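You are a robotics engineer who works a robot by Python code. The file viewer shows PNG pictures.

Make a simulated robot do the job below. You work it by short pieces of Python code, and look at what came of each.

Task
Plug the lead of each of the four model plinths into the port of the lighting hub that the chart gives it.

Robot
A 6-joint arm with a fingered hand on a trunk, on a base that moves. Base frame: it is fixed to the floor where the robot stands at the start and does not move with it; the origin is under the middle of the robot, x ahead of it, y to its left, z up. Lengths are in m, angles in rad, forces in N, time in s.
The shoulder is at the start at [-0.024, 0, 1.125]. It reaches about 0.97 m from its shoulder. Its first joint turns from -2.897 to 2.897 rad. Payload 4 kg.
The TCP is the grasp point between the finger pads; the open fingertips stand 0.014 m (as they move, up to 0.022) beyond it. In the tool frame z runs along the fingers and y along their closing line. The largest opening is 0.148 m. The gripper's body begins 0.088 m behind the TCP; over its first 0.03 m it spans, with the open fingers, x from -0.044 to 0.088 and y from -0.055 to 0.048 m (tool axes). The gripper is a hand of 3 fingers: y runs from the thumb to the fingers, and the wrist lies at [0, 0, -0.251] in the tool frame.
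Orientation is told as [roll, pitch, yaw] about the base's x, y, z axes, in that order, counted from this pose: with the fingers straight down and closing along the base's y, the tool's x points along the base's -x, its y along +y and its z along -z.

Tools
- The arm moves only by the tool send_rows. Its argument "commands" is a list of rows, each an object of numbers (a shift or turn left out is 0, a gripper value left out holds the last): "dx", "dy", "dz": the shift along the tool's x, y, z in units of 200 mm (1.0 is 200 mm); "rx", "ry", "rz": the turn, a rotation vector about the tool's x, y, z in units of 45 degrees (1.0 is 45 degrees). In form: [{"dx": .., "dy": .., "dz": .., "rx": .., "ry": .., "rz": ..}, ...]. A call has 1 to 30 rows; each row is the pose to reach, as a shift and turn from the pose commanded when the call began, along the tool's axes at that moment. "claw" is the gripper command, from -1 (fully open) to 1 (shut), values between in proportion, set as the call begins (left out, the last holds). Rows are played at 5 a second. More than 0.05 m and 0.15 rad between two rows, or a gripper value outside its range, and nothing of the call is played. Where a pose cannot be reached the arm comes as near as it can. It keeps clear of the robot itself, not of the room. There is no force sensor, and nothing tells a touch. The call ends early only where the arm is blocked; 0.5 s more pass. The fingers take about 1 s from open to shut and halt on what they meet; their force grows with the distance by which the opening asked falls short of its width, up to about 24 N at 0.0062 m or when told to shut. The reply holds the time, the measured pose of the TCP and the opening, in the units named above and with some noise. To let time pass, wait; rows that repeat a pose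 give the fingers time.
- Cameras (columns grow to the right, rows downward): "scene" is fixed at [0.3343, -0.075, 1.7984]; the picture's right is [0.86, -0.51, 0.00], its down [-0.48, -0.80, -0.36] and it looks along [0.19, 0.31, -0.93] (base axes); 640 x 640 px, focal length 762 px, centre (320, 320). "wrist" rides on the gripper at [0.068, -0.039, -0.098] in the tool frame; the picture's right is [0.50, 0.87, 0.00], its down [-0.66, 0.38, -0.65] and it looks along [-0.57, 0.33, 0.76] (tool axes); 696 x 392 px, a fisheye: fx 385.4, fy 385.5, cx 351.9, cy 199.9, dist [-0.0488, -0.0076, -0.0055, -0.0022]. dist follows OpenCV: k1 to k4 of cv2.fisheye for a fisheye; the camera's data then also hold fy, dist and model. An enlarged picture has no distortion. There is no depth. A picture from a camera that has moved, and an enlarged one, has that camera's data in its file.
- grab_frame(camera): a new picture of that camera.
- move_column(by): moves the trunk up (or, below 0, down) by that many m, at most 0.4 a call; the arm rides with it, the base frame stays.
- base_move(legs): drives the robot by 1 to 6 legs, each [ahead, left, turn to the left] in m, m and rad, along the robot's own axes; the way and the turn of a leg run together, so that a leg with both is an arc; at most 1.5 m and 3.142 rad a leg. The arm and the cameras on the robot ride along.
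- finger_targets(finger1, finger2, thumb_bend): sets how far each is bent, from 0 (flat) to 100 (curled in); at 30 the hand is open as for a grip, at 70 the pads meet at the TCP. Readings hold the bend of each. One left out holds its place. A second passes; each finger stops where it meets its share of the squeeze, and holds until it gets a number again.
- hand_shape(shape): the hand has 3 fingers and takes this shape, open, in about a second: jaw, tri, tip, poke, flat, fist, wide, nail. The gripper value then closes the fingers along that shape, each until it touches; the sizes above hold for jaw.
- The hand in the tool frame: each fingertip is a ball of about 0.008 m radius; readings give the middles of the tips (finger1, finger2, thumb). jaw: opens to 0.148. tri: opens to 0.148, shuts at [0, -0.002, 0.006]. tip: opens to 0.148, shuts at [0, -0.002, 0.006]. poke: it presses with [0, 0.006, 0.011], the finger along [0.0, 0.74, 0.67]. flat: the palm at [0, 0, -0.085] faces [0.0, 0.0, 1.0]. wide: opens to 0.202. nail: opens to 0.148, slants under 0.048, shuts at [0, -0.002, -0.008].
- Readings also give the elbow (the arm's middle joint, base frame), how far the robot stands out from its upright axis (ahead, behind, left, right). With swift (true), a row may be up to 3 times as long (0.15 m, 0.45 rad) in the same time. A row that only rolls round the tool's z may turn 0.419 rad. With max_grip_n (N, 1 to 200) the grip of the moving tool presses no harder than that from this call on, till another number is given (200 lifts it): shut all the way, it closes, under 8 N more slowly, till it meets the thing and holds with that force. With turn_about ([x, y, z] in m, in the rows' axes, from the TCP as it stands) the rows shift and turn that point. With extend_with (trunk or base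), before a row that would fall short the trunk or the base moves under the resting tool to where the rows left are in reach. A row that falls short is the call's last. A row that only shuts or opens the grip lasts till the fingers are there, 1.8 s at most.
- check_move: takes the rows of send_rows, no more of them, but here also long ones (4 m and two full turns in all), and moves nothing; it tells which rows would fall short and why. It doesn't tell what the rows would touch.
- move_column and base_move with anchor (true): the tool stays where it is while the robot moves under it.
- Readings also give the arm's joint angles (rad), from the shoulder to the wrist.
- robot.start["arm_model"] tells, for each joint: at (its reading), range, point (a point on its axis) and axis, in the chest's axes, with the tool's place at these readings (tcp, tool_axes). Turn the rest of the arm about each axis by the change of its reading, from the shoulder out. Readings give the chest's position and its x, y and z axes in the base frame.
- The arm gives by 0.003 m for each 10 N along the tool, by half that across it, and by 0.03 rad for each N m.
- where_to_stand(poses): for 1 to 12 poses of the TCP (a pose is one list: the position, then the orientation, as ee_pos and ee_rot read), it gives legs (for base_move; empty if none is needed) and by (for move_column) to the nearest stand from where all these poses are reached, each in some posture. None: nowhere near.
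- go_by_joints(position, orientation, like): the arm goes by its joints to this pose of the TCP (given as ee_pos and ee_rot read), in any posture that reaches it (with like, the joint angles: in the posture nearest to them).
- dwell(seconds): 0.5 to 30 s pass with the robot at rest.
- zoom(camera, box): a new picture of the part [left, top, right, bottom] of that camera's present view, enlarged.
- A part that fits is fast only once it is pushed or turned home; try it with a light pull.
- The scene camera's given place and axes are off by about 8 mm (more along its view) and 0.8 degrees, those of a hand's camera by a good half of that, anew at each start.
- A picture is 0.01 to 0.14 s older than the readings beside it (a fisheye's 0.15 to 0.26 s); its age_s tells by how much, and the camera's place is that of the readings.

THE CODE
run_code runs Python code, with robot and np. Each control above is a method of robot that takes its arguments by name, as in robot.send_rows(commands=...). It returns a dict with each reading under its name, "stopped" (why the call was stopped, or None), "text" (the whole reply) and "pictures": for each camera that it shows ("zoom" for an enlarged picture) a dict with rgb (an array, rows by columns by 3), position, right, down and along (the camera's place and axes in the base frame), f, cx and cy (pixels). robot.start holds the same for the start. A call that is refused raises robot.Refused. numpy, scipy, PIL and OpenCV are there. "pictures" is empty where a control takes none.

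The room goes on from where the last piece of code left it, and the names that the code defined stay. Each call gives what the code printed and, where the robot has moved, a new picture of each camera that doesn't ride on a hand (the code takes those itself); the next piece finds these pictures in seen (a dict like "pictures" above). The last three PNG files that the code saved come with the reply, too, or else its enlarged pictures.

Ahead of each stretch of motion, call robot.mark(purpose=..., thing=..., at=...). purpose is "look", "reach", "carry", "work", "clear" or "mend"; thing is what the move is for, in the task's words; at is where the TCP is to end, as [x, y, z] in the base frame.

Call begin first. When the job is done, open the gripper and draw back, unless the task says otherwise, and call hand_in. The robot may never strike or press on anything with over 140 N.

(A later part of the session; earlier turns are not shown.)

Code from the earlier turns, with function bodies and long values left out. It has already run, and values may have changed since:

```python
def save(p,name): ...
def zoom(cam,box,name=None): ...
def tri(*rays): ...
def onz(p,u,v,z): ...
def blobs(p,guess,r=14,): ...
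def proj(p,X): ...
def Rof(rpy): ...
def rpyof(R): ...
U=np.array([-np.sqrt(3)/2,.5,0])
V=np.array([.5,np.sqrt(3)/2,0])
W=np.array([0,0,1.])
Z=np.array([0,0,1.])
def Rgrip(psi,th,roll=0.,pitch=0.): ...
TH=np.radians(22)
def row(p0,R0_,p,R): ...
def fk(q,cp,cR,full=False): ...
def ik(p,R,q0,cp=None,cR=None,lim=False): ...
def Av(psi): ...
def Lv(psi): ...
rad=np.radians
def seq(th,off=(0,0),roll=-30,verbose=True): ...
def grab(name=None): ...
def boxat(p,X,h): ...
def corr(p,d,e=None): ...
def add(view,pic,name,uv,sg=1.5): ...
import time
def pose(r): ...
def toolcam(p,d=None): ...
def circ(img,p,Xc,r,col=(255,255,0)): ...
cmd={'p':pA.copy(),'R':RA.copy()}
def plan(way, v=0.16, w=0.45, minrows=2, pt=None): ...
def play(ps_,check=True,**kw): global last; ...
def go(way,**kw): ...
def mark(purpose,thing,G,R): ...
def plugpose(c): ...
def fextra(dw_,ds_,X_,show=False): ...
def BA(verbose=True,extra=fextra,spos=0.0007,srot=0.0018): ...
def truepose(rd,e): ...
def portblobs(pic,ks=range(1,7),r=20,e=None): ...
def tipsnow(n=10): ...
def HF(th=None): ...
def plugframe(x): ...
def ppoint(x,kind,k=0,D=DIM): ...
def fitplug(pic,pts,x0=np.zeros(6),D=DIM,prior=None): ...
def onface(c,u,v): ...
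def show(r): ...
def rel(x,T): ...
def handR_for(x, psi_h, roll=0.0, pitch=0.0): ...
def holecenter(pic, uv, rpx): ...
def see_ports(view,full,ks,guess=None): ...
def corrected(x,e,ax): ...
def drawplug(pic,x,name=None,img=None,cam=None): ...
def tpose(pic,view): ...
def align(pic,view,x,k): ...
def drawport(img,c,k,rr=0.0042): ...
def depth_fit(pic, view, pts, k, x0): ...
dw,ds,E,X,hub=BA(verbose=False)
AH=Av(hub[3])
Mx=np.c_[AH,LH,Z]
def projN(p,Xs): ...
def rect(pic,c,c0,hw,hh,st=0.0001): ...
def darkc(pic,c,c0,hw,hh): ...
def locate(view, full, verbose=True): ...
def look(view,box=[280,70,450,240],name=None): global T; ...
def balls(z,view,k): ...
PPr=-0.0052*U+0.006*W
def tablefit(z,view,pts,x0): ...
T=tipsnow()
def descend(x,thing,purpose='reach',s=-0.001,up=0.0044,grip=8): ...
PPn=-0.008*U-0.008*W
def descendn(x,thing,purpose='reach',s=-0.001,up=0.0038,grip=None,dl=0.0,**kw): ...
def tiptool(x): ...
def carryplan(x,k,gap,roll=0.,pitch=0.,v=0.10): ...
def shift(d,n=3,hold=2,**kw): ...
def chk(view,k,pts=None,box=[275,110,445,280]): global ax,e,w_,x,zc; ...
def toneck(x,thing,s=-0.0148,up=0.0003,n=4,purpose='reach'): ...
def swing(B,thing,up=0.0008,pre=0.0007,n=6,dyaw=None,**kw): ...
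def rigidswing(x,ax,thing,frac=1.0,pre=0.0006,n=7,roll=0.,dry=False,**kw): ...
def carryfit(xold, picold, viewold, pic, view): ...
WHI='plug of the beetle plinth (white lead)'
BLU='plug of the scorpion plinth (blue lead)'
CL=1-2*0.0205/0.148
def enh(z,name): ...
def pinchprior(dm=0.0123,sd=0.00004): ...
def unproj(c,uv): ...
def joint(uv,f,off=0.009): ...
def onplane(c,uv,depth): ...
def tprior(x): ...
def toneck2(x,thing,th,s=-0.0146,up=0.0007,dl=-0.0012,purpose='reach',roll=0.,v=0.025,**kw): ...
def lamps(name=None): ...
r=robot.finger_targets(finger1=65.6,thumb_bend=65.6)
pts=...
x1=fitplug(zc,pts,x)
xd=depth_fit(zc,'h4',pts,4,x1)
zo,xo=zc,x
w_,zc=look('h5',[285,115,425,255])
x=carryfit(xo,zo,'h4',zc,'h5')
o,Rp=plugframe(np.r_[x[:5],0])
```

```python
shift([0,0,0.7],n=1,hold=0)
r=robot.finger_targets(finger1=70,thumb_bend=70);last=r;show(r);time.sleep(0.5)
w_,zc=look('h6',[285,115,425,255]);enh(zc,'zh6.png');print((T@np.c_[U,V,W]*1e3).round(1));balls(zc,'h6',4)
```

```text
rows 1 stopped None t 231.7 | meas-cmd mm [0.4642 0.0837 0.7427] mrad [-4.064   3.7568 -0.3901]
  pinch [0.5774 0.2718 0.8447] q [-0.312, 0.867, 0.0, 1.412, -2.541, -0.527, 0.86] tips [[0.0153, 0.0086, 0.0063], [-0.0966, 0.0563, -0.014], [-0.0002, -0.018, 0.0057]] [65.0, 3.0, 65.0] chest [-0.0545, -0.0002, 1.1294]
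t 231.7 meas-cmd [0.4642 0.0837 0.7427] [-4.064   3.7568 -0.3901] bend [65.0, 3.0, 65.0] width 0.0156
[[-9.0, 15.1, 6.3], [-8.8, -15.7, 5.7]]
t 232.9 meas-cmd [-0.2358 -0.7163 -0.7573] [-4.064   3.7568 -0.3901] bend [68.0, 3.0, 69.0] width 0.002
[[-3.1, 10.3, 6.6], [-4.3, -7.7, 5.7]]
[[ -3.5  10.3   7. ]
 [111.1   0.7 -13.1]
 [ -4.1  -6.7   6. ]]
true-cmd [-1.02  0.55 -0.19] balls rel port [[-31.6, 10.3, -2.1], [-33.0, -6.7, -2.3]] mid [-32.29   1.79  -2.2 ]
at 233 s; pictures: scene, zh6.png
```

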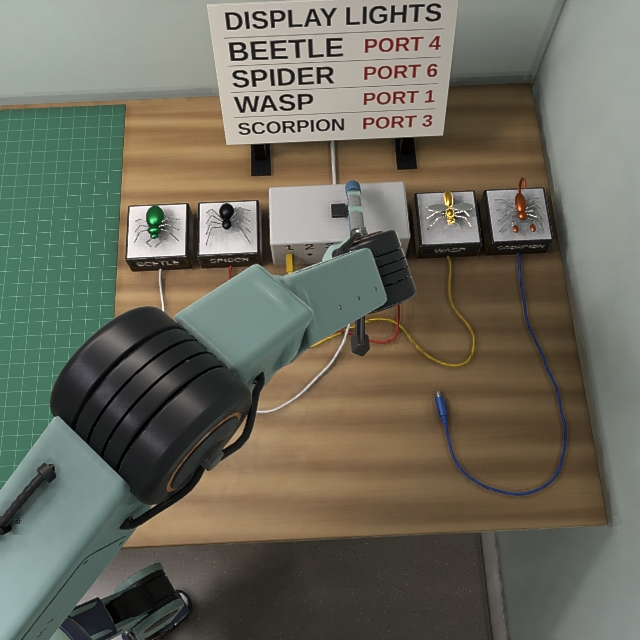

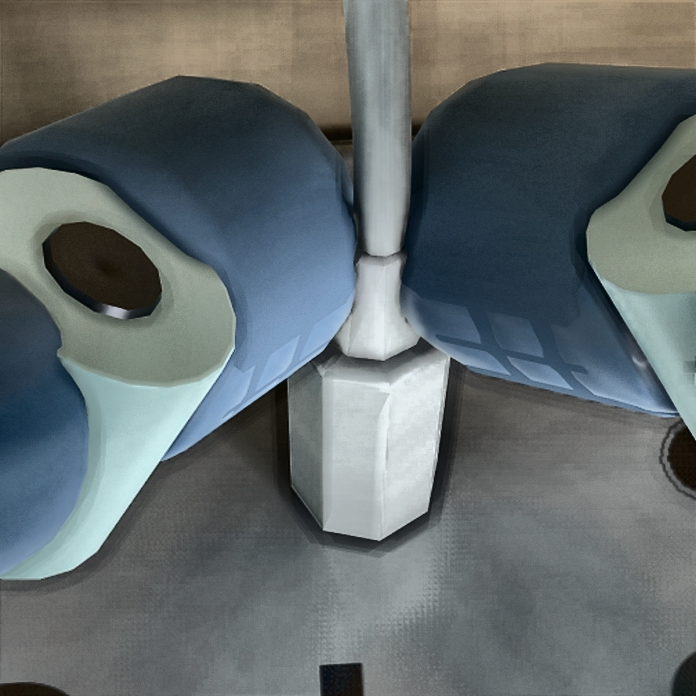

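```python
pts=[('b',0,(388,393)),('b',-1,(322,381)),('b',1,(443,360)),('f',0,(379,540)),('f',-1,(323,531)),('f',1,(428,511)),('f',-2,(291,487))]
xd=depth_fit(zc,'h6',pts,4,x);rel(xd,T);x=xd;e,ax=align(zc,'h6',x,4)
dl=33*ax[1];du=33*ax[2];print(dl,du)
```

```text
pos mm [ 24.4931   1.0808 -11.0782] ypr deg [-0.3479 -0.2453 11.6805] rms 0.62 sd [0.3677 0.061  0.1793] [0.1824 0.242  0.6136]
  constrained depth mm 8.44 yaw,pitch [-1.8  2.5]
tip in plug frame [-14.7   9.2  -1.2] 9.2
tip in plug frame [-15.6  -7.9  -0.5] 7.9
axis below pinch line mm -0.8
h6 pin tip rel port (in,left,up) mm [ 8.44 -0.14  0.36] axis yaw,pitch deg [-1.8  2.5] axis at face [ 0.    0.12 -0.01]
-1.0189910407408098 1.4347626635795936
at 233 s; pictures: none, as the robot has not moved
```

```python
p0=cmd['p'].copy();Rc=cmd['R']
robot.mark(purpose='work',thing=WHI,at=[float(v) for v in p0+AH*0.0065])
rows_=[(0.6,-0.2,0.7),(2.0,-0.4,1.5),(3.8,-0.4,1.9),(5.5,-0.3,2.1),(6.5,-0.2,2.2),(6.5,-0.2,2.2),(6.5,-0.2,2.2)]
play([(p0+Mx@np.array(d)*1e-3,Rc) for d in rows_]);show(last);time.sleep(0.3)
w_,zc=look('h7',[285,115,425,255]);B=balls(zc,'h7',4);print((T@np.c_[U,V,W]*1e3).round(1));enh(zc,'zh7.png');lamps('s.png');
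```

```text
rows 7 stopped None t 234.4 | meas-cmd mm [-1.1561 -4.2661  0.8427] mrad [-4.9006  3.3246 -0.7269]
  pinch [0.579  0.2731 0.847 ] q [-0.318, 0.869, 0.0, 1.4, -2.557, -0.531, 0.88] tips [[0.01, 0.0042, 0.0081], [-0.0966, 0.0563, -0.014], [-0.0003, -0.009, 0.0056]] [67.0, 3.0, 69.0] chest [-0.0536, -0.0013, 1.1297]
t 234.4 meas-cmd [-1.1561 -4.2661  0.8427] [-4.9006  3.3246 -0.7269] bend [67.0, 3.0, 69.0] width 0.0024
[[-6.6, 8.6, 8.1], [-4.2, -7.9, 5.6]]
true-cmd [-4.05  0.37 -0.29] balls rel port [[-30.6, 8.5, -2.4], [-29.8, -7.9, -0.6]] mid [-30.22   0.28  -1.51]
[[ -6.7   8.7   8.1]
 [111.2   0.8 -12.9]
 [ -4.5  -7.6   6.2]]
at 234 s; pictures: scene, zh7.png, s.png
```

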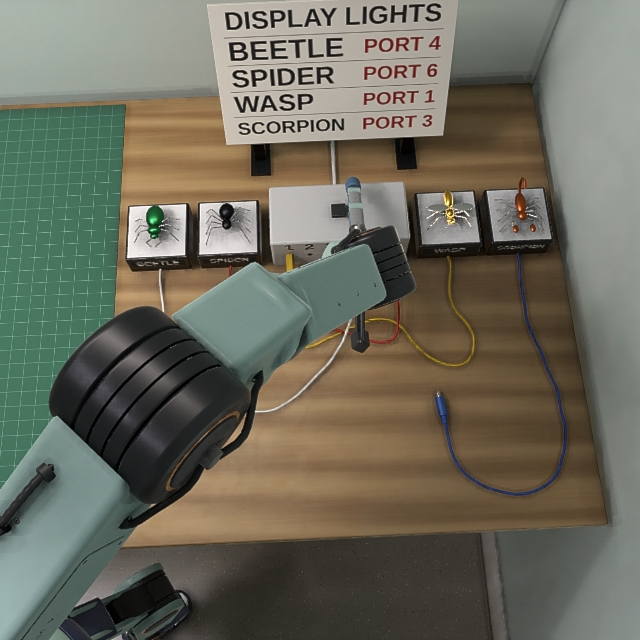

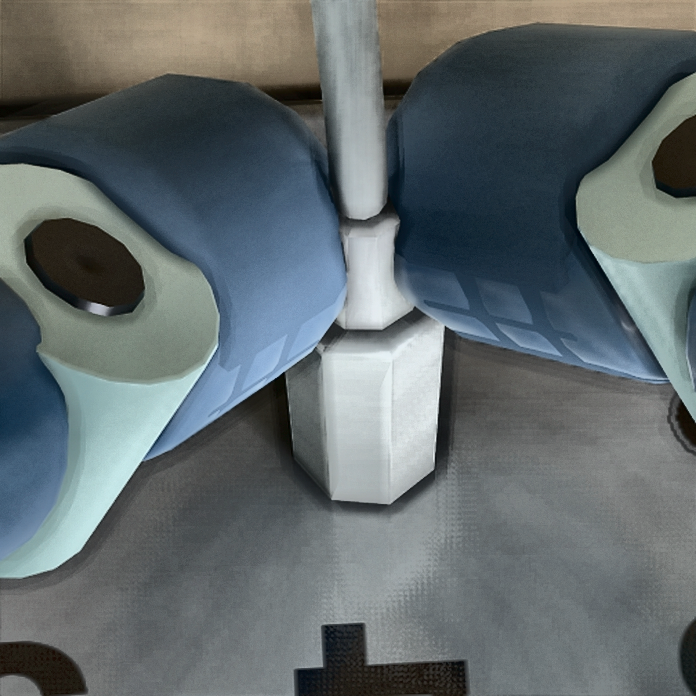

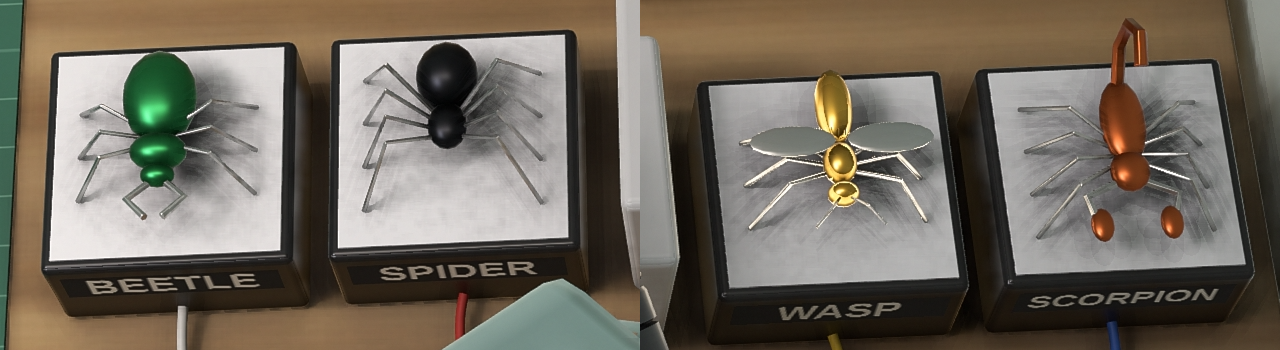

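```python
pts=[('b',0,(390,358)),('b',-1,(321,352)),('b',1,(441,324)),('f',0,(388,505)),('f',-1,(331,500)),('f',1,(434,471)),('f',-2,(295,460))]
x1=fitplug(zc,pts,x);align(zc,'h7',x1,4)
xd=depth_fit(zc,'h7',pts,4,x);rel(xd,T);x=xd;e,ax=align(zc,'h7',x,4);drawplug(zc,x,'o.png')
z2=zoom('wrist',[330,190,390,235],'z2.png')
```

```text
pos mm [ 23.7437   0.9441 -13.3534] ypr deg [ 1.103  -1.4843 15.8884] rms 1.05 sd [1.2566 0.0681 0.6568] [0.1924 0.3342 0.641 ]
h7 pin tip rel port (in,left,up) mm [11.3   0.14 -0.39] axis yaw,pitch deg [-0.3  1.3] axis at face [ 0.    0.19 -0.65]
pos mm [ 22.3716   0.8977 -12.6325] ypr deg [ 1.0977 -1.7569 16.0477] rms 1.14 sd [0.3625 0.0601 0.1846] [0.1815 0.238  0.6067]
  constrained depth mm 9.89 yaw,pitch [-0.3  1. ]
tip in plug frame [-14.9   8.1  -2.2] 8.4
tip in plug frame [-14.   -8.2   0.4] 8.2
axis below pinch line mm -0.91
h7 pin tip rel port (in,left,up) mm [9.89 0.09 0.14] axis yaw,pitch deg [-0.3  1. ] axis at face [ 0.    0.14 -0.04]
at 234 s; pictures: o.png, z2.png
```

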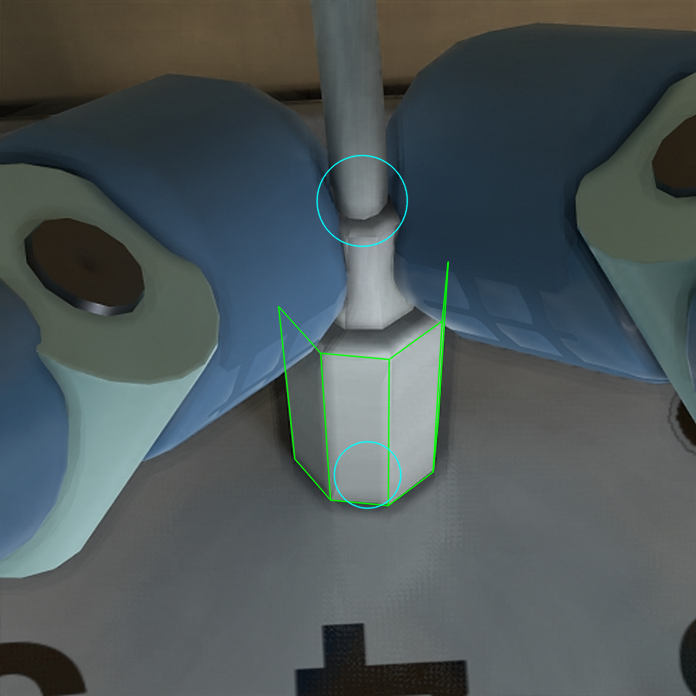

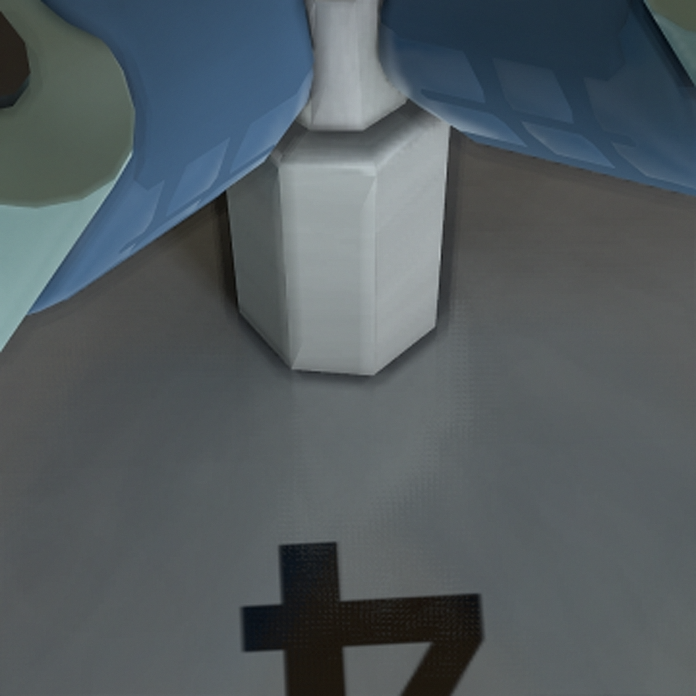

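```python
save(w_,'w.png')
z2=zoom('wrist',[576,170,696,290],'z2.png')
z3=zoom('wrist',[0,200,120,320],'z3.png')
```

```text
at 234 s; pictures: w.png, z2.png, z3.png
```

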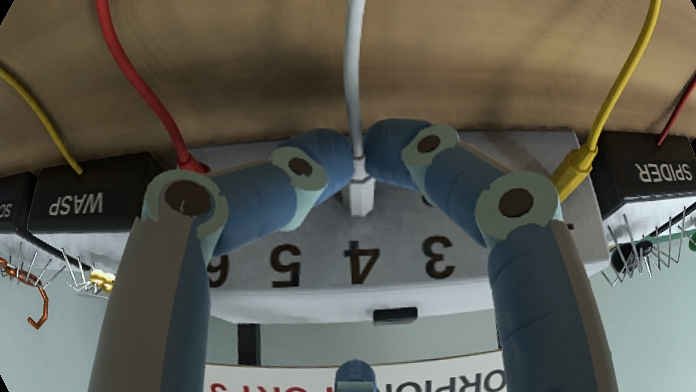

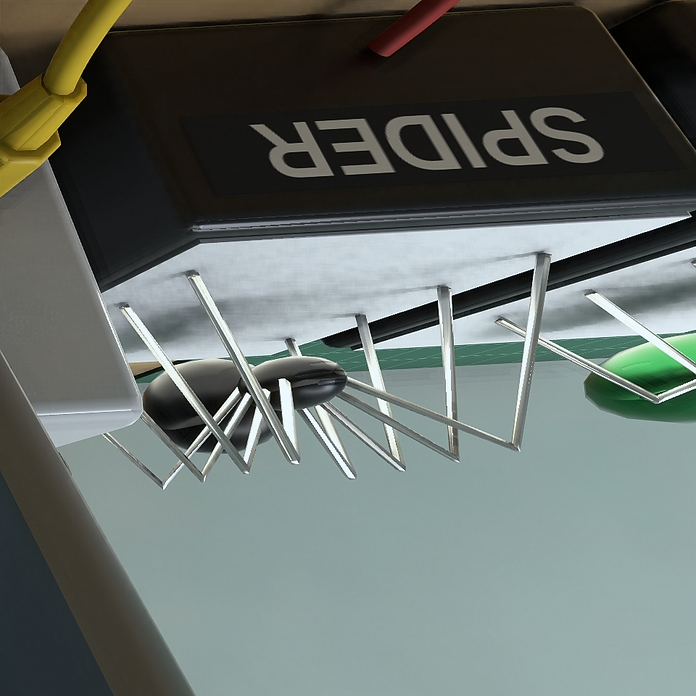

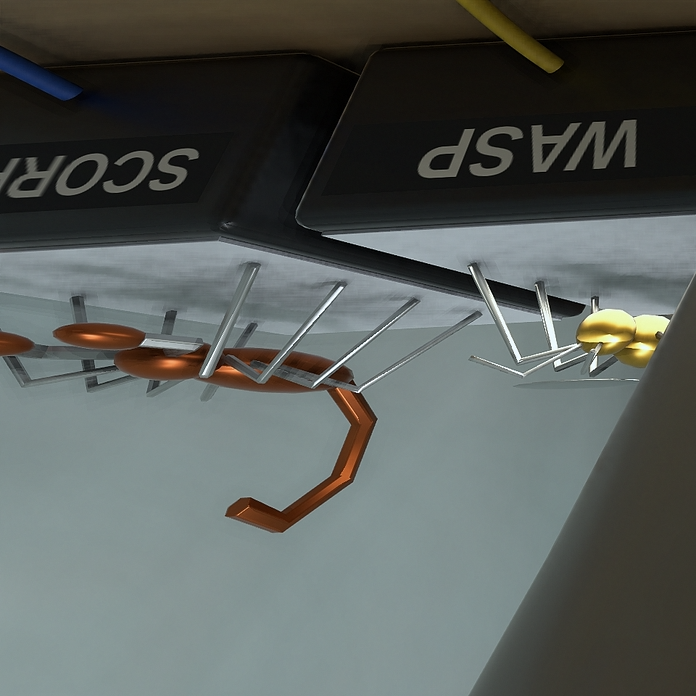

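```python
robot.mark(purpose='work',thing=WHI,at=[float(v) for v in cmd['p']-AH*0.0085])
shift([-8.5,0,-0.6],n=4)
w_,zc=look('h8',[285,115,425,255]);B=balls(zc,'h8',4)
robot.mark(purpose='clear',thing=WHI,at=[float(v) for v in cmd['p']-AH*0.02+Z*0.03])
r=robot.finger_targets(finger1=65.4,thumb_bend=65.4);last=r;show(r);time.sleep(0.5)
w_,zc=look('h9',[295,125,415,245]);B=balls(zc,'h9',4);enh(zc,'zh9.png')
z2=zoom('wrist',[576,170,696,290],'z2.png');lamps('s.png');
```

```text
rows 6 stopped None t 235.7 | meas-cmd mm [ 1.4239 -0.2555 -0.6573] mrad [-3.736  -5.0719 -3.7602]
  pinch [0.5775 0.2697 0.8449] q [-0.311, 0.862, 0.0, 1.424, -2.527, -0.517, 0.841] tips [[0.0081, 0.0066, 0.0074], [-0.0966, 0.0563, -0.014], [0.0, -0.0079, 0.0055]] [68.0, 3.0, 69.0] chest [-0.0539, 0.0012, 1.129]
t 235.7 meas-cmd [ 1.4239 -0.2555 -0.6573] [-3.736  -5.0719 -3.7602] bend [68.0, 3.0, 69.0] width 0.002
[[-3.7, 9.8, 7.4], [-4.0, -6.8, 5.5]]
true-cmd [ 0.91  0.87 -1.28] balls rel port [[-31.2, 10.5, -2.7], [-33.4, -6.7, -0.9]] mid [-32.27   1.9   -1.76]
t 236.7 meas-cmd [ 0.3239 -0.4555 -1.1573] [-3.736  -5.0719 -3.7602] bend [65.0, 3.0, 65.0] width 0.015
[[-7.4, 14.4, 6.2], [-8.8, -14.8, 5.4]]
true-cmd [ 0.07  0.61 -1.26] balls rel port [[-36.6, 15.0, -2.4], [-38.0, -14.4, -4.1]] mid [-37.27   0.32  -3.24]
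at 237 s; pictures: scene, zh9.png, z2.png, s.png
```

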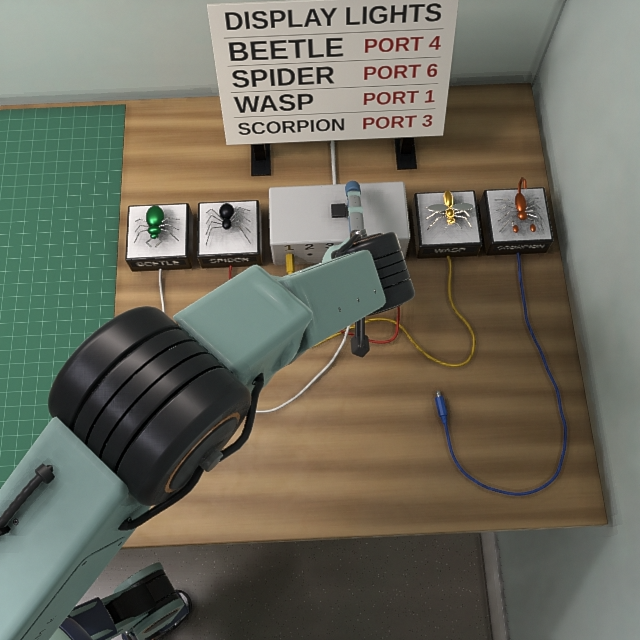

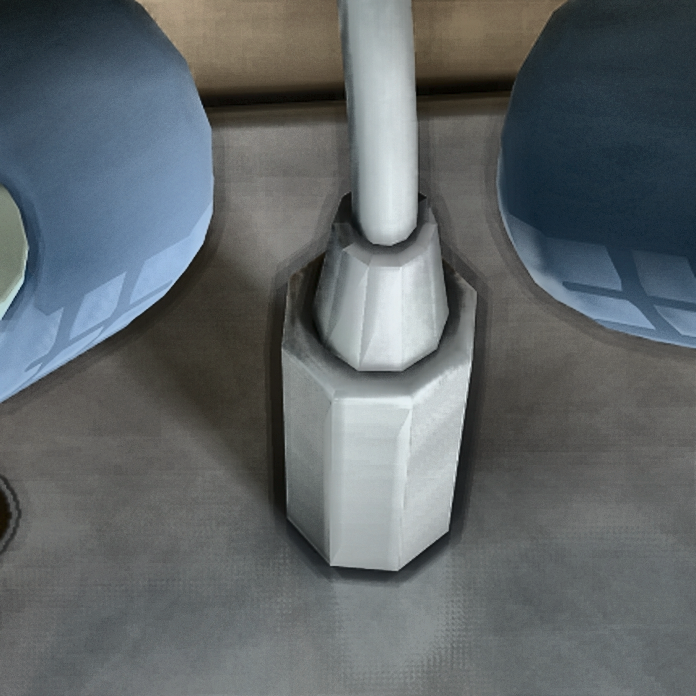

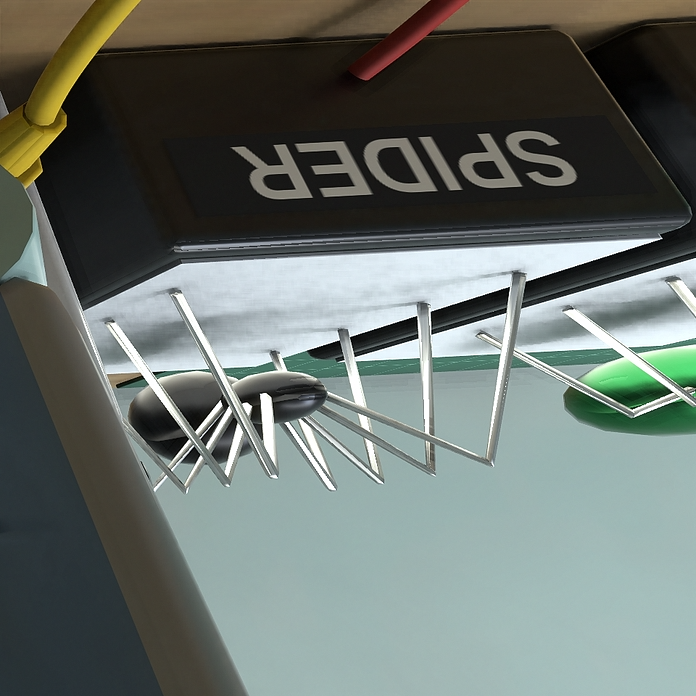

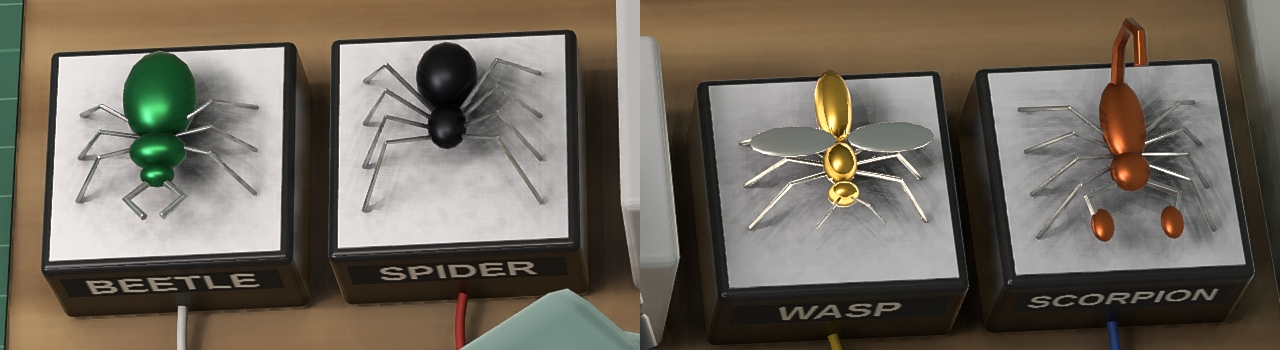

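```python
pts=[('b',0,(411,407)),('b',-1,(333,402)),('b',1,(469,362)),('b',-2,(283,349)),('b',2,(476,295)),('f',0,(398,571)),('f',-1,(331,566)),('f',1,(449,529)),('f',-2,(288,518))]
x1=fitplug(zc,pts,x);align(zc,'h9',x1,4)
xd=depth_fit(zc,'h9',pts,4,x1);x=xd;e,ax=align(zc,'h9',x,4)
Gb,psb=plugpose('blue');print(Gb,np.degrees(psb))
s=zoom('scene',[392,360,492,460],'s.png')
print(proj(corr(s,ds),X['blue_p']),proj(corr(s,ds),X['blue_t'])) if 'ds' in globals() else print(proj(s,X['blue_p']),proj(s,X['blue_t']))
Rb_=Rgrip(psb,TH,0);hov=Gb+Z*0.024-Av(psb)*0.002
b0=cmd['p']+cmd['R']@PPn
ps_=plan([(b0+Z*0.03-AH*0.025,cmd['R']),((b0+hov)/2+Z*0.035,Rgrip((psb+hub[3])/2,rad(23),rad(1))),(hov,Rb_)],v=0.16,w=0.4,pt=PPn)
print(len(ps_),robot.check_move(commands=[row(cmd['p'],cmd['R'],p,R) for p,R in ps_+[(ps_[-1][0]-Z*0.022,Rb_)]])['text'])
```

```text
pos mm [ 26.6009   1.4215 -11.7381] ypr deg [-0.4903 -1.4559 17.9145] rms 0.77 sd [0.7242 0.0406 0.369 ] [0.152  0.232  0.3984]
h9 pin tip rel port (in,left,up) mm [ 9.73 -0.06  0.03] axis yaw,pitch deg [-1.9  1.6] axis at face [ 0.    0.26 -0.24]
pos mm [ 26.1025   1.3969 -11.4824] ypr deg [-0.5405 -1.5574 18.0272] rms 0.92 sd [0.3416 0.0368 0.1698] [0.1442 0.1961 0.3885]
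  constrained depth mm 9.21 yaw,pitch [-1.9  1.5]
h9 pin tip rel port (in,left,up) mm [ 9.21 -0.11  0.21] axis yaw,pitch deg [-1.9  1.5] axis at face [ 0.    0.21 -0.03]
[0.5884 0.0606 0.8064] 69.25100024534187
[294.173  208.0399] [340.6588 405.4617]
11 every row is in reach
fingertips at the last pose, as now bent (base frame): [[0.575, 0.069, 0.795], [0.625, 0.16, 0.858], [0.603, 0.058, 0.795]]
at 237 s; pictures: scene, s.png
```

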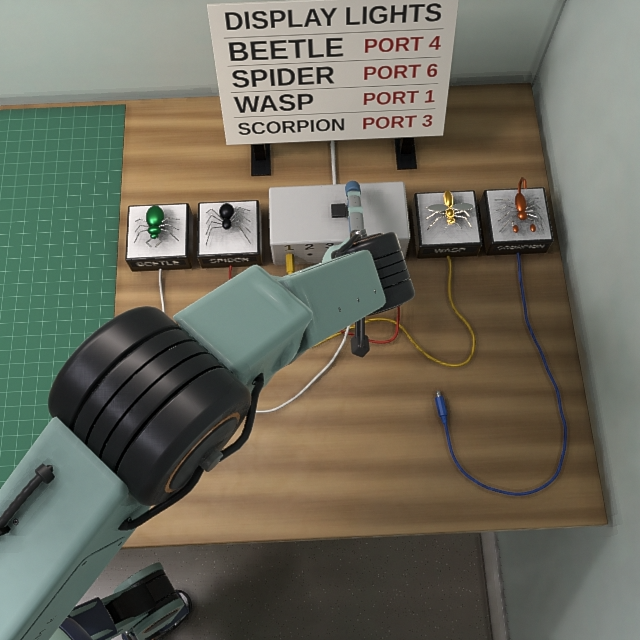

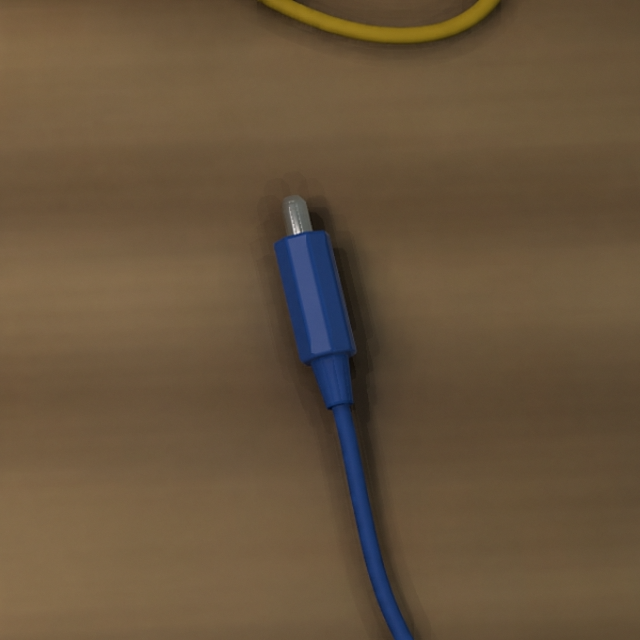

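```python
robot.mark(purpose='clear',thing=WHI,at=[float(v) for v in cmd['p']+Z*0.034-AH*0.025])
play(plan([(b0+Z*0.016-AH*0.005,cmd['R']),(b0+Z*0.034-AH*0.028,cmd['R'])],v=0.07,pt=PPn,minrows=3))
b1_=cmd['p']+cmd['R']@PPn
ps_=plan([((b1_+hov)/2+Z*0.018,Rgrip((psb+hub[3])/2,rad(23),rad(1))),(hov,Rb_)],v=0.10,w=0.4,pt=PPn)
robot.mark(purpose='reach',thing=BLU,at=[float(v) for v in ps_[-1][0]])
play(ps_,claw=CL);show(last);print(last['shape'],last['fingertips'])
w_,zc=look('i1',[275,80,435,240]);save(w_,'w.png');print((T@np.c_[U,V,W]*1e3).round(1));enh(zc,'zi1.png')
```

```text
rows 5 stopped None t 238.2 | meas-cmd mm [-0.3656  0.3855  0.2427] mrad [-3.736  -5.0719 -3.7602]
  pinch [0.5626 0.2456 0.8798] q [-0.279, 0.754, 0.0, 1.529, -2.519, -0.532, 0.808] tips [[0.0136, 0.0088, 0.0062], [-0.0966, 0.0563, -0.014], [0.0002, -0.0172, 0.0054]] [65.0, 3.0, 65.0] chest [-0.0541, 0.001, 1.129]
rows 14 stopped None t 241.4 | meas-cmd mm [ 0.3558  0.1809 -2.4027] mrad [ 1.4725 -0.8952 -6.5021]
  pinch [0.5879 0.0589 0.828 ] q [0.033, 0.857, 0.0, 1.463, -2.515, -0.658, 0.361] tips [[0.0157, 0.0088, -0.0079], [-0.0152, 0.0088, -0.0077], [0.0001, -0.0192, -0.0076]] [70.0, 70.0, 58.0] chest [-0.054, 0.001, 1.129]
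t 241.4 meas-cmd [ 0.3558  0.1809 -2.4027] [ 1.4725 -0.8952 -6.5021] bend [70.0, 70.0, 58.0] width 0.0203
[[-9.2, 15.5, -7.9], [-9.7, -16.6, -7.6]]
nail [[0.0157, 0.0088, -0.0079], [-0.0152, 0.0088, -0.0077], [0.0001, -0.0192, -0.0076]]
[[ -9.3  16.2  -7.9]
 [ 17.4   0.6  -7.8]
 [ -9.5 -16.1  -7.9]]
at 241 s; pictures: scene, w.png, zi1.png
```

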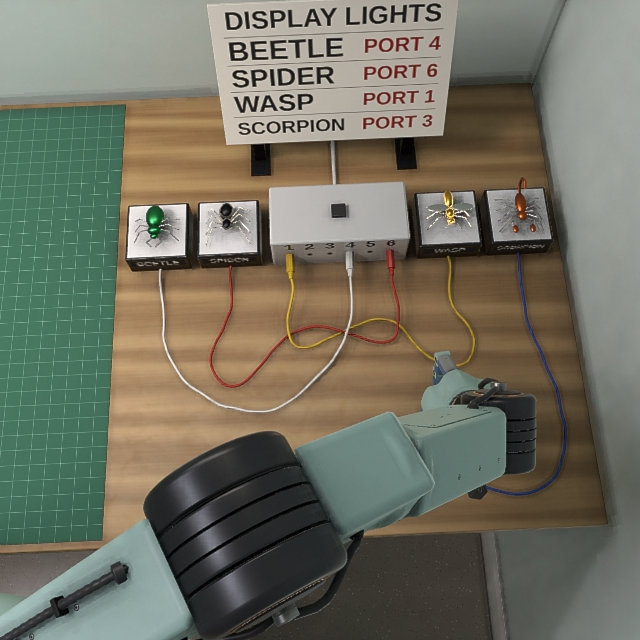

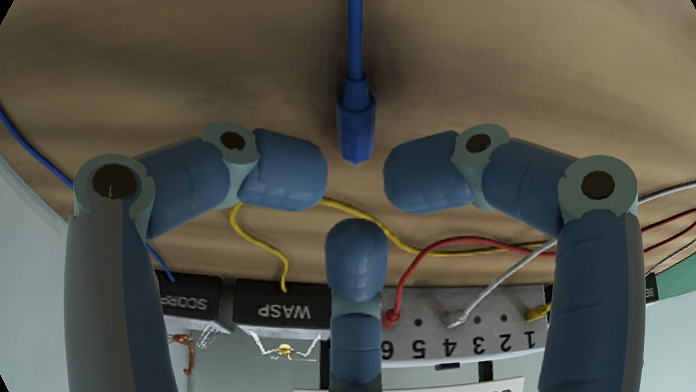

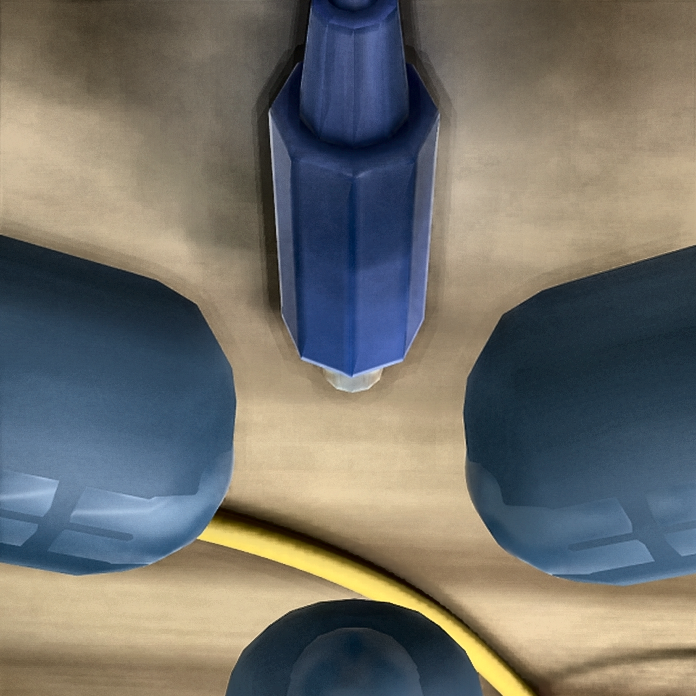

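```python
s=zoom('scene',[275,215,405,305],'s.png')
r=robot.finger_targets(finger2=0);last=r;show(r)
w_,zc=look('i2',[275,80,435,240]);enh(zc,'zi2.png');print((T@np.c_[U,V,W]*1e3).round(1))
```

```text
t 242.6 meas-cmd [ 0.2558  0.4809 -2.3027] [ 1.4725 -0.8952 -6.5021] bend [70.0, 45.0, 59.0] width 0.017
[[-9.2, 15.5, -7.9], [-9.7, -16.6, -7.6]]
[[ -9.3  16.2  -7.9]
 [ 55.5   0.6   2.1]
 [ -9.5 -16.1  -7.9]]
at 243 s; pictures: scene, s.png, zi2.png
```

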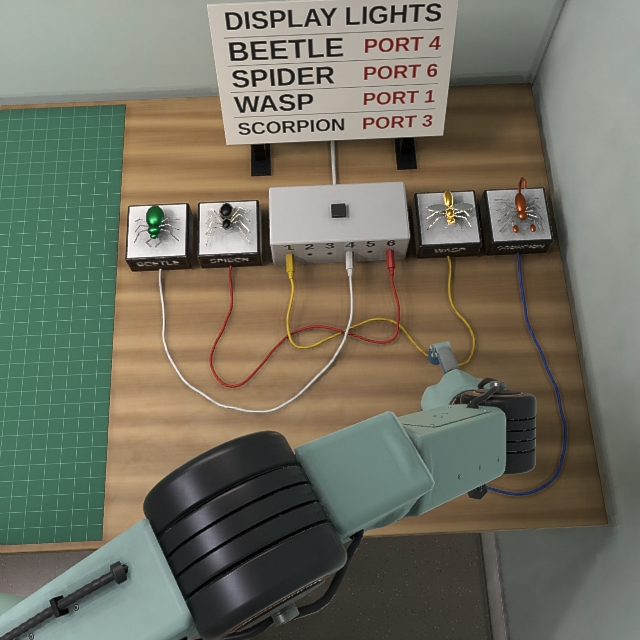

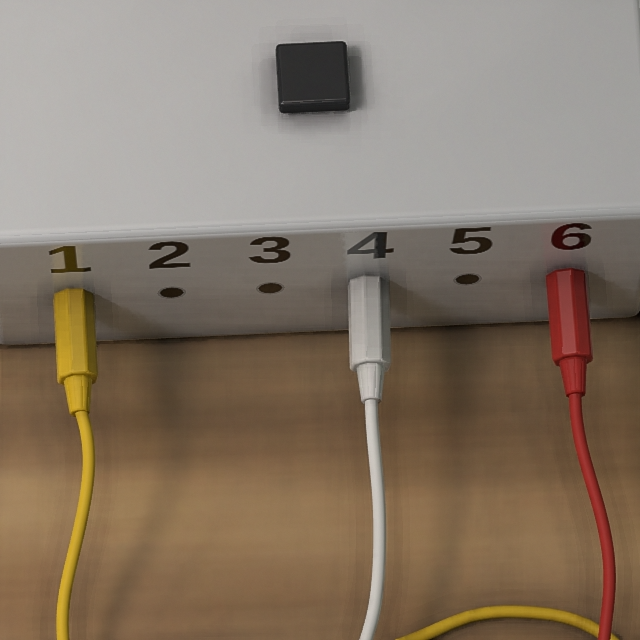

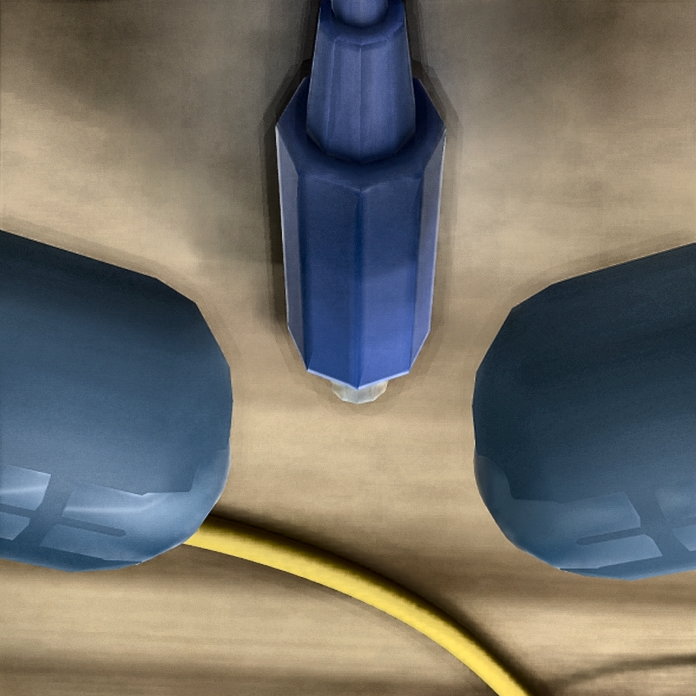

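```python
pts=[('b',0,(359,192)),('b',-1,(299,174)),('b',1,(422,175)),('b',-2,(276,128)),('b',2,(445,129)),('f',0,(358,388)),('f',-1,(308,371)),('f',1,(409,372)),('f',-2,(288,328)),('f',2,(430,329))]
x=tablefit(zc,'i2',pts,np.array([0,0,-0.022,0,0,0]))
o,Rp=plugframe(x);a=cmd['R']@Rp[:,0];ps=np.arctan2(a[1],a[0]);Rn=Rgrip(ps,TH,0)
tg=cmd['p']+cmd['R']@(o-Rp[:,0]*0.001)+Z*0.0031
robot.mark(purpose='reach',thing=BLU,at=[float(v) for v in tg-Rn@PPn])
ps_=plan([(tg+Z*0.008,Rn),(tg,Rn)],v=0.013,pt=PPn,minrows=3);play(ps_);show(last)
play([ps_[-1]]*2,max_grip_n=8);show(last)
w_,zc=look('i3',[265,110,445,290]);print((T@np.c_[U,V,W]*1e3).round(1));enh(zc,'zi3.png')
p,R=tpose(zc,'i3');print([p+R@t for t in T],(p-cmd['p'])*1e3)
```

```text
pos mm [  1.8802   0.5837 -22.6293] ypr deg [ 0.2004  0.0593 -0.8414] rms 0.87 sd [0.4987 0.0428 0.3776] [0.1652 0.2005 0.469 ]
world [0.5885 0.0612 0.8062] 69.29686175648496 true-cmd [ 0.6724  0.48   -1.5312]
rows 11 stopped None t 245.2 | meas-cmd mm [-0.0794 -0.0607 -0.2723] mrad [0.2602 0.7009 0.0004]
  pinch [0.5873 0.0596 0.8106] q [0.031, 0.894, 0.0, 1.452, -2.496, -0.639, 0.332] tips [[0.0157, 0.0088, -0.0079], [-0.0963, 0.0549, -0.0129], [0.0002, -0.0175, -0.0081]] [70.0, 3.0, 55.0] chest [-0.054, 0.001, 1.129]
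t 245.2 meas-cmd [-0.0794 -0.0607 -0.2723] [0.2602 0.7009 0.0004] bend [70.0, 3.0, 55.0] width 0.0166
[[-9.2, 15.5, -7.9], [-8.9, -15.1, -8.1]]
rows 2 stopped None t 245.7 | meas-cmd mm [ 0.0206 -0.0607 -0.1723] mrad [0.2602 0.7009 0.0004]
  pinch [0.5874 0.0596 0.8107] q [0.031, 0.894, 0.0, 1.452, -2.496, -0.639, 0.332] tips [[0.0157, 0.0088, -0.0079], [-0.0958, 0.0554, -0.0134], [0.0002, -0.0175, -0.0081]] [70.0, 4.0, 55.0] chest [-0.054, 0.001, 1.129]
t 245.7 meas-cmd [ 0.0206 -0.0607 -0.1723] [0.2602 0.7009 0.0004] bend [70.0, 4.0, 55.0] width 0.0166
[[-9.2, 15.5, -7.9], [-8.9, -15.1, -8.1]]
[[ -9.3  16.1  -8. ]
 [110.7  -0.1 -13. ]
 [ -9.  -15.3  -8. ]]
[array([0.5721, 0.0647, 0.8097]), array([0.6253, 0.1616, 0.8594]), array([0.6016, 0.054 , 0.8098])] [ 0.1622  0.4994 -0.6876]
at 246 s; pictures: scene, zi3.png
```

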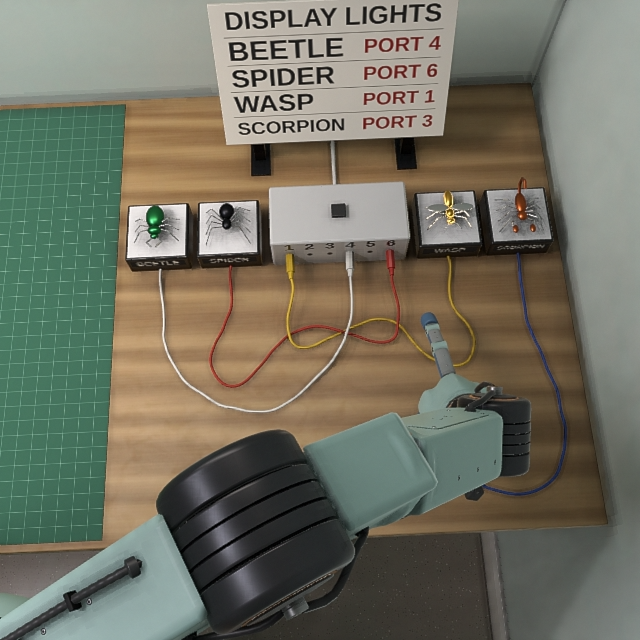

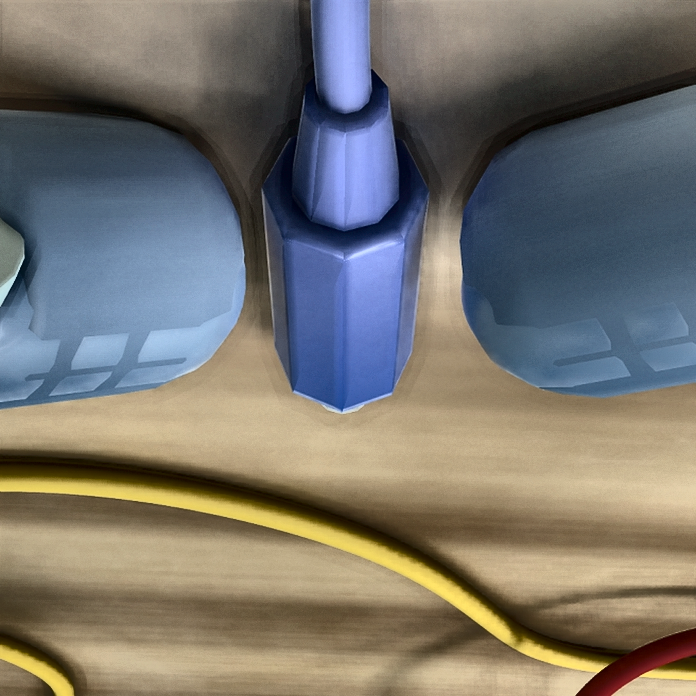

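```python
r=robot.finger_targets(finger1=82,thumb_bend=82);last=r;show(r);time.sleep(0.3)
w_,zc=look('i4',[295,115,415,235]);enh(zc,'zi4.png');print((T@np.c_[U,V,W]*1e3).round(1))
p,R=tpose(zc,'i4');print([p+R@t for t in T],(p-cmd['p'])*1e3)
```

```text
t 247.0 meas-cmd [-0.0794 -0.3607  3.5277] [-2.1283 -2.3992  0.7019] bend [70.0, 4.0, 63.0] width 0.0077
[[-6.3, 13.9, -4.7], [-4.3, -8.6, -3.4]]
[[ -5.8  14.2  -4. ]
 [110.7  -0.1 -13. ]
 [ -4.9  -8.3  -3. ]]
[array([0.5762, 0.0673, 0.8098]), array([0.6258, 0.1605, 0.8618]), array([0.5977, 0.0605, 0.8093])] [ 0.8199 -0.6907  1.862 ]
at 247 s; pictures: scene, zi4.png
```

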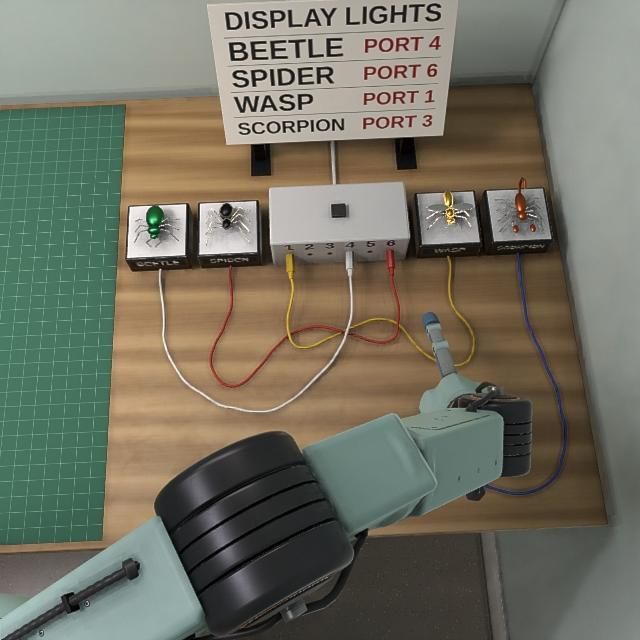

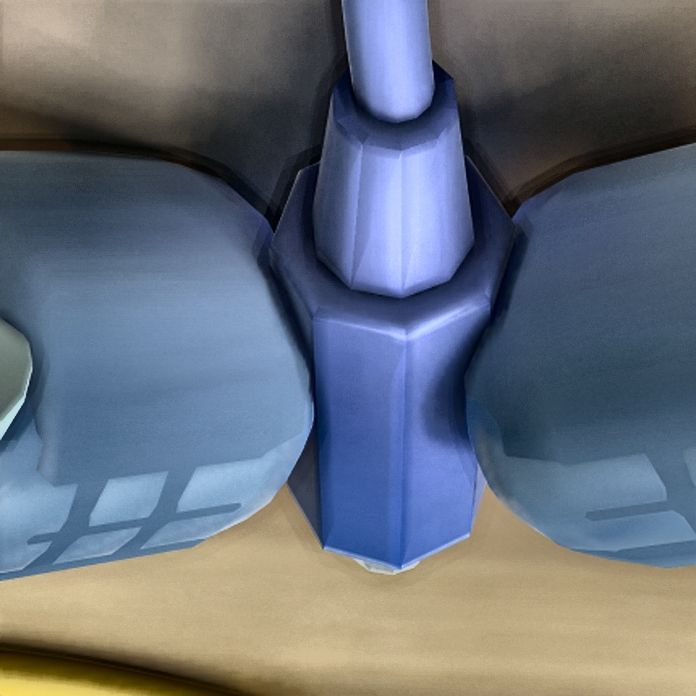

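```python
p0=cmd['p'].copy();Rc=cmd['R']
robot.mark(purpose='carry',thing=BLU,at=[float(v) for v in p0+Z*0.032])
hs=[0.5,1.0,1.5,2.0,2.5,3.0,3.5,4.0,4.5,5.0,5.6,6.4,7.6,9.5,12.5,17,22,27,30.5,32,32,32]
play([(p0+Z*d*1e-3,Rc) for d in hs]);show(last);time.sleep(0.3)
w_,zc=look('i5',[300,108,420,228]);enh(zc,'zi5.png');print((T@np.c_[U,V,W]*1e3).round(1))
```

```text
rows 22 stopped None t 251.5 | meas-cmd mm [0.1206 0.4393 1.1277] mrad [-0.3467  1.4944 -3.    ]
  pinch [0.5875 0.0602 0.844 ] q [0.031, 0.831, 0.0, 1.468, -2.531, -0.675, 0.375] tips [[0.0122, 0.0089, -0.0038], [-0.0958, 0.0554, -0.0134], [-0.0006, -0.0112, -0.0013]] [70.0, 4.0, 64.0] chest [-0.054, 0.001, 1.129]
t 251.5 meas-cmd [0.1206 0.4393 1.1277] [-0.3467  1.4944 -3.    ] bend [70.0, 4.0, 64.0] width 0.0086
[[-6.1, 13.8, -3.8], [-5.1, -10.0, -1.3]]
[[ -5.8  14.2  -4. ]
 [110.7  -0.1 -13. ]
 [ -5.5  -9.2  -1.1]]
at 252 s; pictures: scene, zi5.png
```

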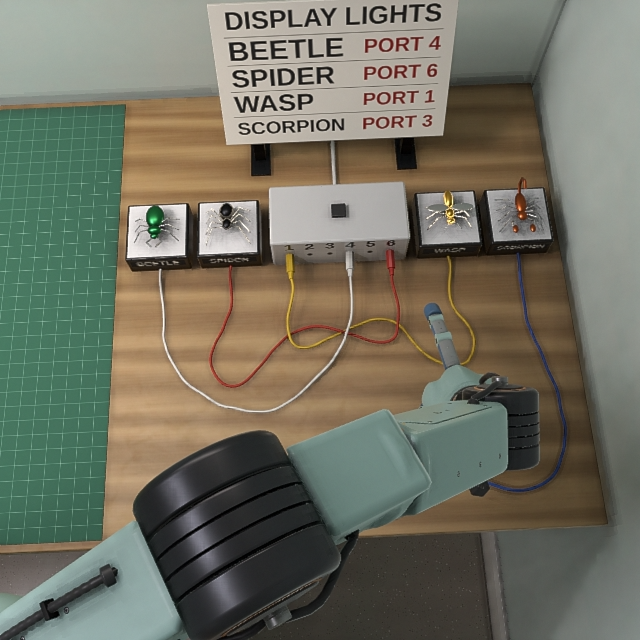

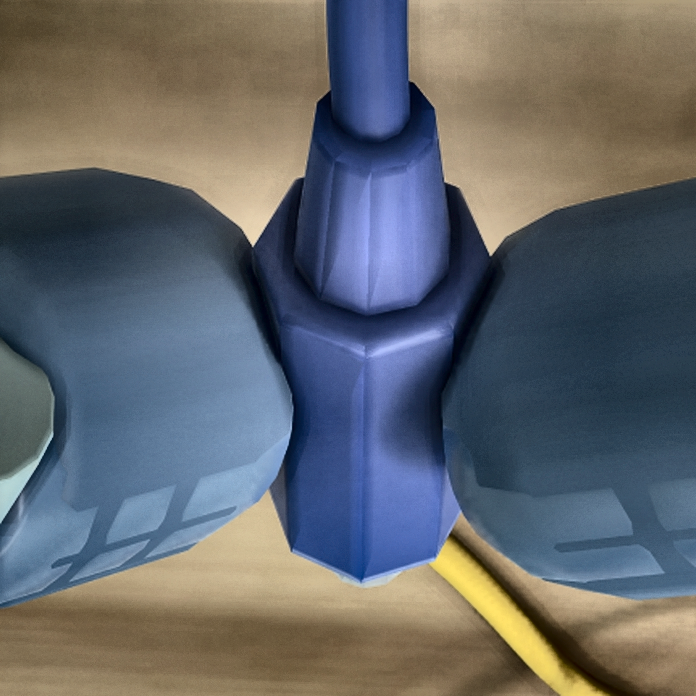

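```python
pts=[('b',0,(366,360)),('b',-1,(281,327)),('b',1,(457,329)),('b',-2,(251,254)),('b',2,(491,258)),('f',0,(360,581)),('f',-1,(292,550)),('f',1,(435,557))]
x=fitplug(zc,pts,np.array([0.002,0.002,-0.008,0,0,0]));rel(x,T);drawplug(zc,x,'o.png');ptsB=pts
def carryplan2(x,k,gap,yaw,roll=0.,pitch=0.,v=0.085,up=0.0):
    Rn=handR_for(x,hub[3]+yaw,roll,pitch);tt=tiptool(x);a=Av(hub[3]+yaw)
    tg=X['p%d'%k]-AH*gap+Z*up;mid=tg-a*0.06+Z*0.012
    return plan([(mid,Rn),(tg,Rn)],v=v,w=0.3,pt=tt)
ps_=carryplan2(x,3,0.008,rad(-10),rad(0),rad(3))
p_,R_=ps_[-1]
print(len(ps_),robot.check_move(commands=[row(cmd['p'],cmd['R'],p,R) for p,R in ps_+[(p_+AH*0.01,R_),(p_+AH*0.01-Z*0.007,R_)]])['text'])
# clearances of thumb and finger 1 to the neighbouring plugs
def plugdist(q,k,dy=0):
    d=(q-X['p%d'%k])@Mx;s=-d[0];rr=np.hypot(d[1]-dy*s/0.035,d[2])
    out=[]
    for a_,b_,r_ in [(0,0.025,0.006),(0.025,0.030,0.0038),(0.030,0.0355,0.0032)]:
        out.append(np.hypot(max(0,a_-s,s-b_),max(0,rr-r_)))
    return min(out)
UVW=np.c_[U,V,W]
def clear(p,R,T,post='nail'):
    res=[]
    for t,dj,mj,k,dy in [(T[2],{'nail':[-7.9,-14.4,-16.7],'std':[-5.9,-10.5,-20.2]}[post],{'nail':[-20.3,-35.9,-39.2],'std':[-16.5,-28.9,-45]}[post],4,0.0011),(T[0],{'nail':[-9,18,-8],'std':[-7,14,-16]}[post],{'nail':[-18,32.5,-38],'std':[-17,30,-45]}[post],1,0)]:
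        j=t+UVW@np.array(dj)*1e-3;m=t+UVW@np.array(mj)*1e-3
        P=[t+(j-t)*f for f in np.linspace(0,1,9)]+[j+(m-j)*f for f in np.linspace(0,1,9)]
        res.append(round(min(plugdist(p+R@q,k,dy) for q in P)*1e3-8.5,1))
    return res
print('level',clear(p_+AH*0.009,R_,T),'lean',clear(p_+AH*0.009-Z*0.0065,R_,T))
To=np.array([UVW@np.array(v)*1e-3 for v in ([-11,19,6],[111,0,-13],[-11.3,-19.8,6])]);print('open62',clear(p_+AH*0.009-Z*0.0065,R_,To,'std'))
To=np.array([UVW@np.array(v)*1e-3 for v in ([-11,19,6],[111,0,-13],[-9.5,-16.5,6])]);print('open64',clear(p_+AH*0.009-Z*0.0065,R_,To,'std'))
```

```text
pos mm [ 4.3445  2.2682 -8.2008] ypr deg [ 0.5165 -0.6088 -2.1026] rms 1.16 sd [0.5233 0.0395 0.3059] [0.1459 0.2407 0.3907]
tip in plug frame [-0.8 11.9  5.3] 13.0
tip in plug frame [  0.5 -11.5   2.7] 11.8
axis below pinch line mm 3.96
20 every row is in reach
fingertips at the last pose, as now bent (base frame): [[0.546, 0.31, 0.832], [0.62, 0.38, 0.89], [0.565, 0.296, 0.829]]
level [np.float64(3.7), np.float64(7.9)] lean [np.float64(0.6), np.float64(4.6)]
open62 [np.float64(-3.0), np.float64(2.0)]
open64 [np.float64(-2.8), np.float64(2.0)]
at 252 s; pictures: scene, o.png
```

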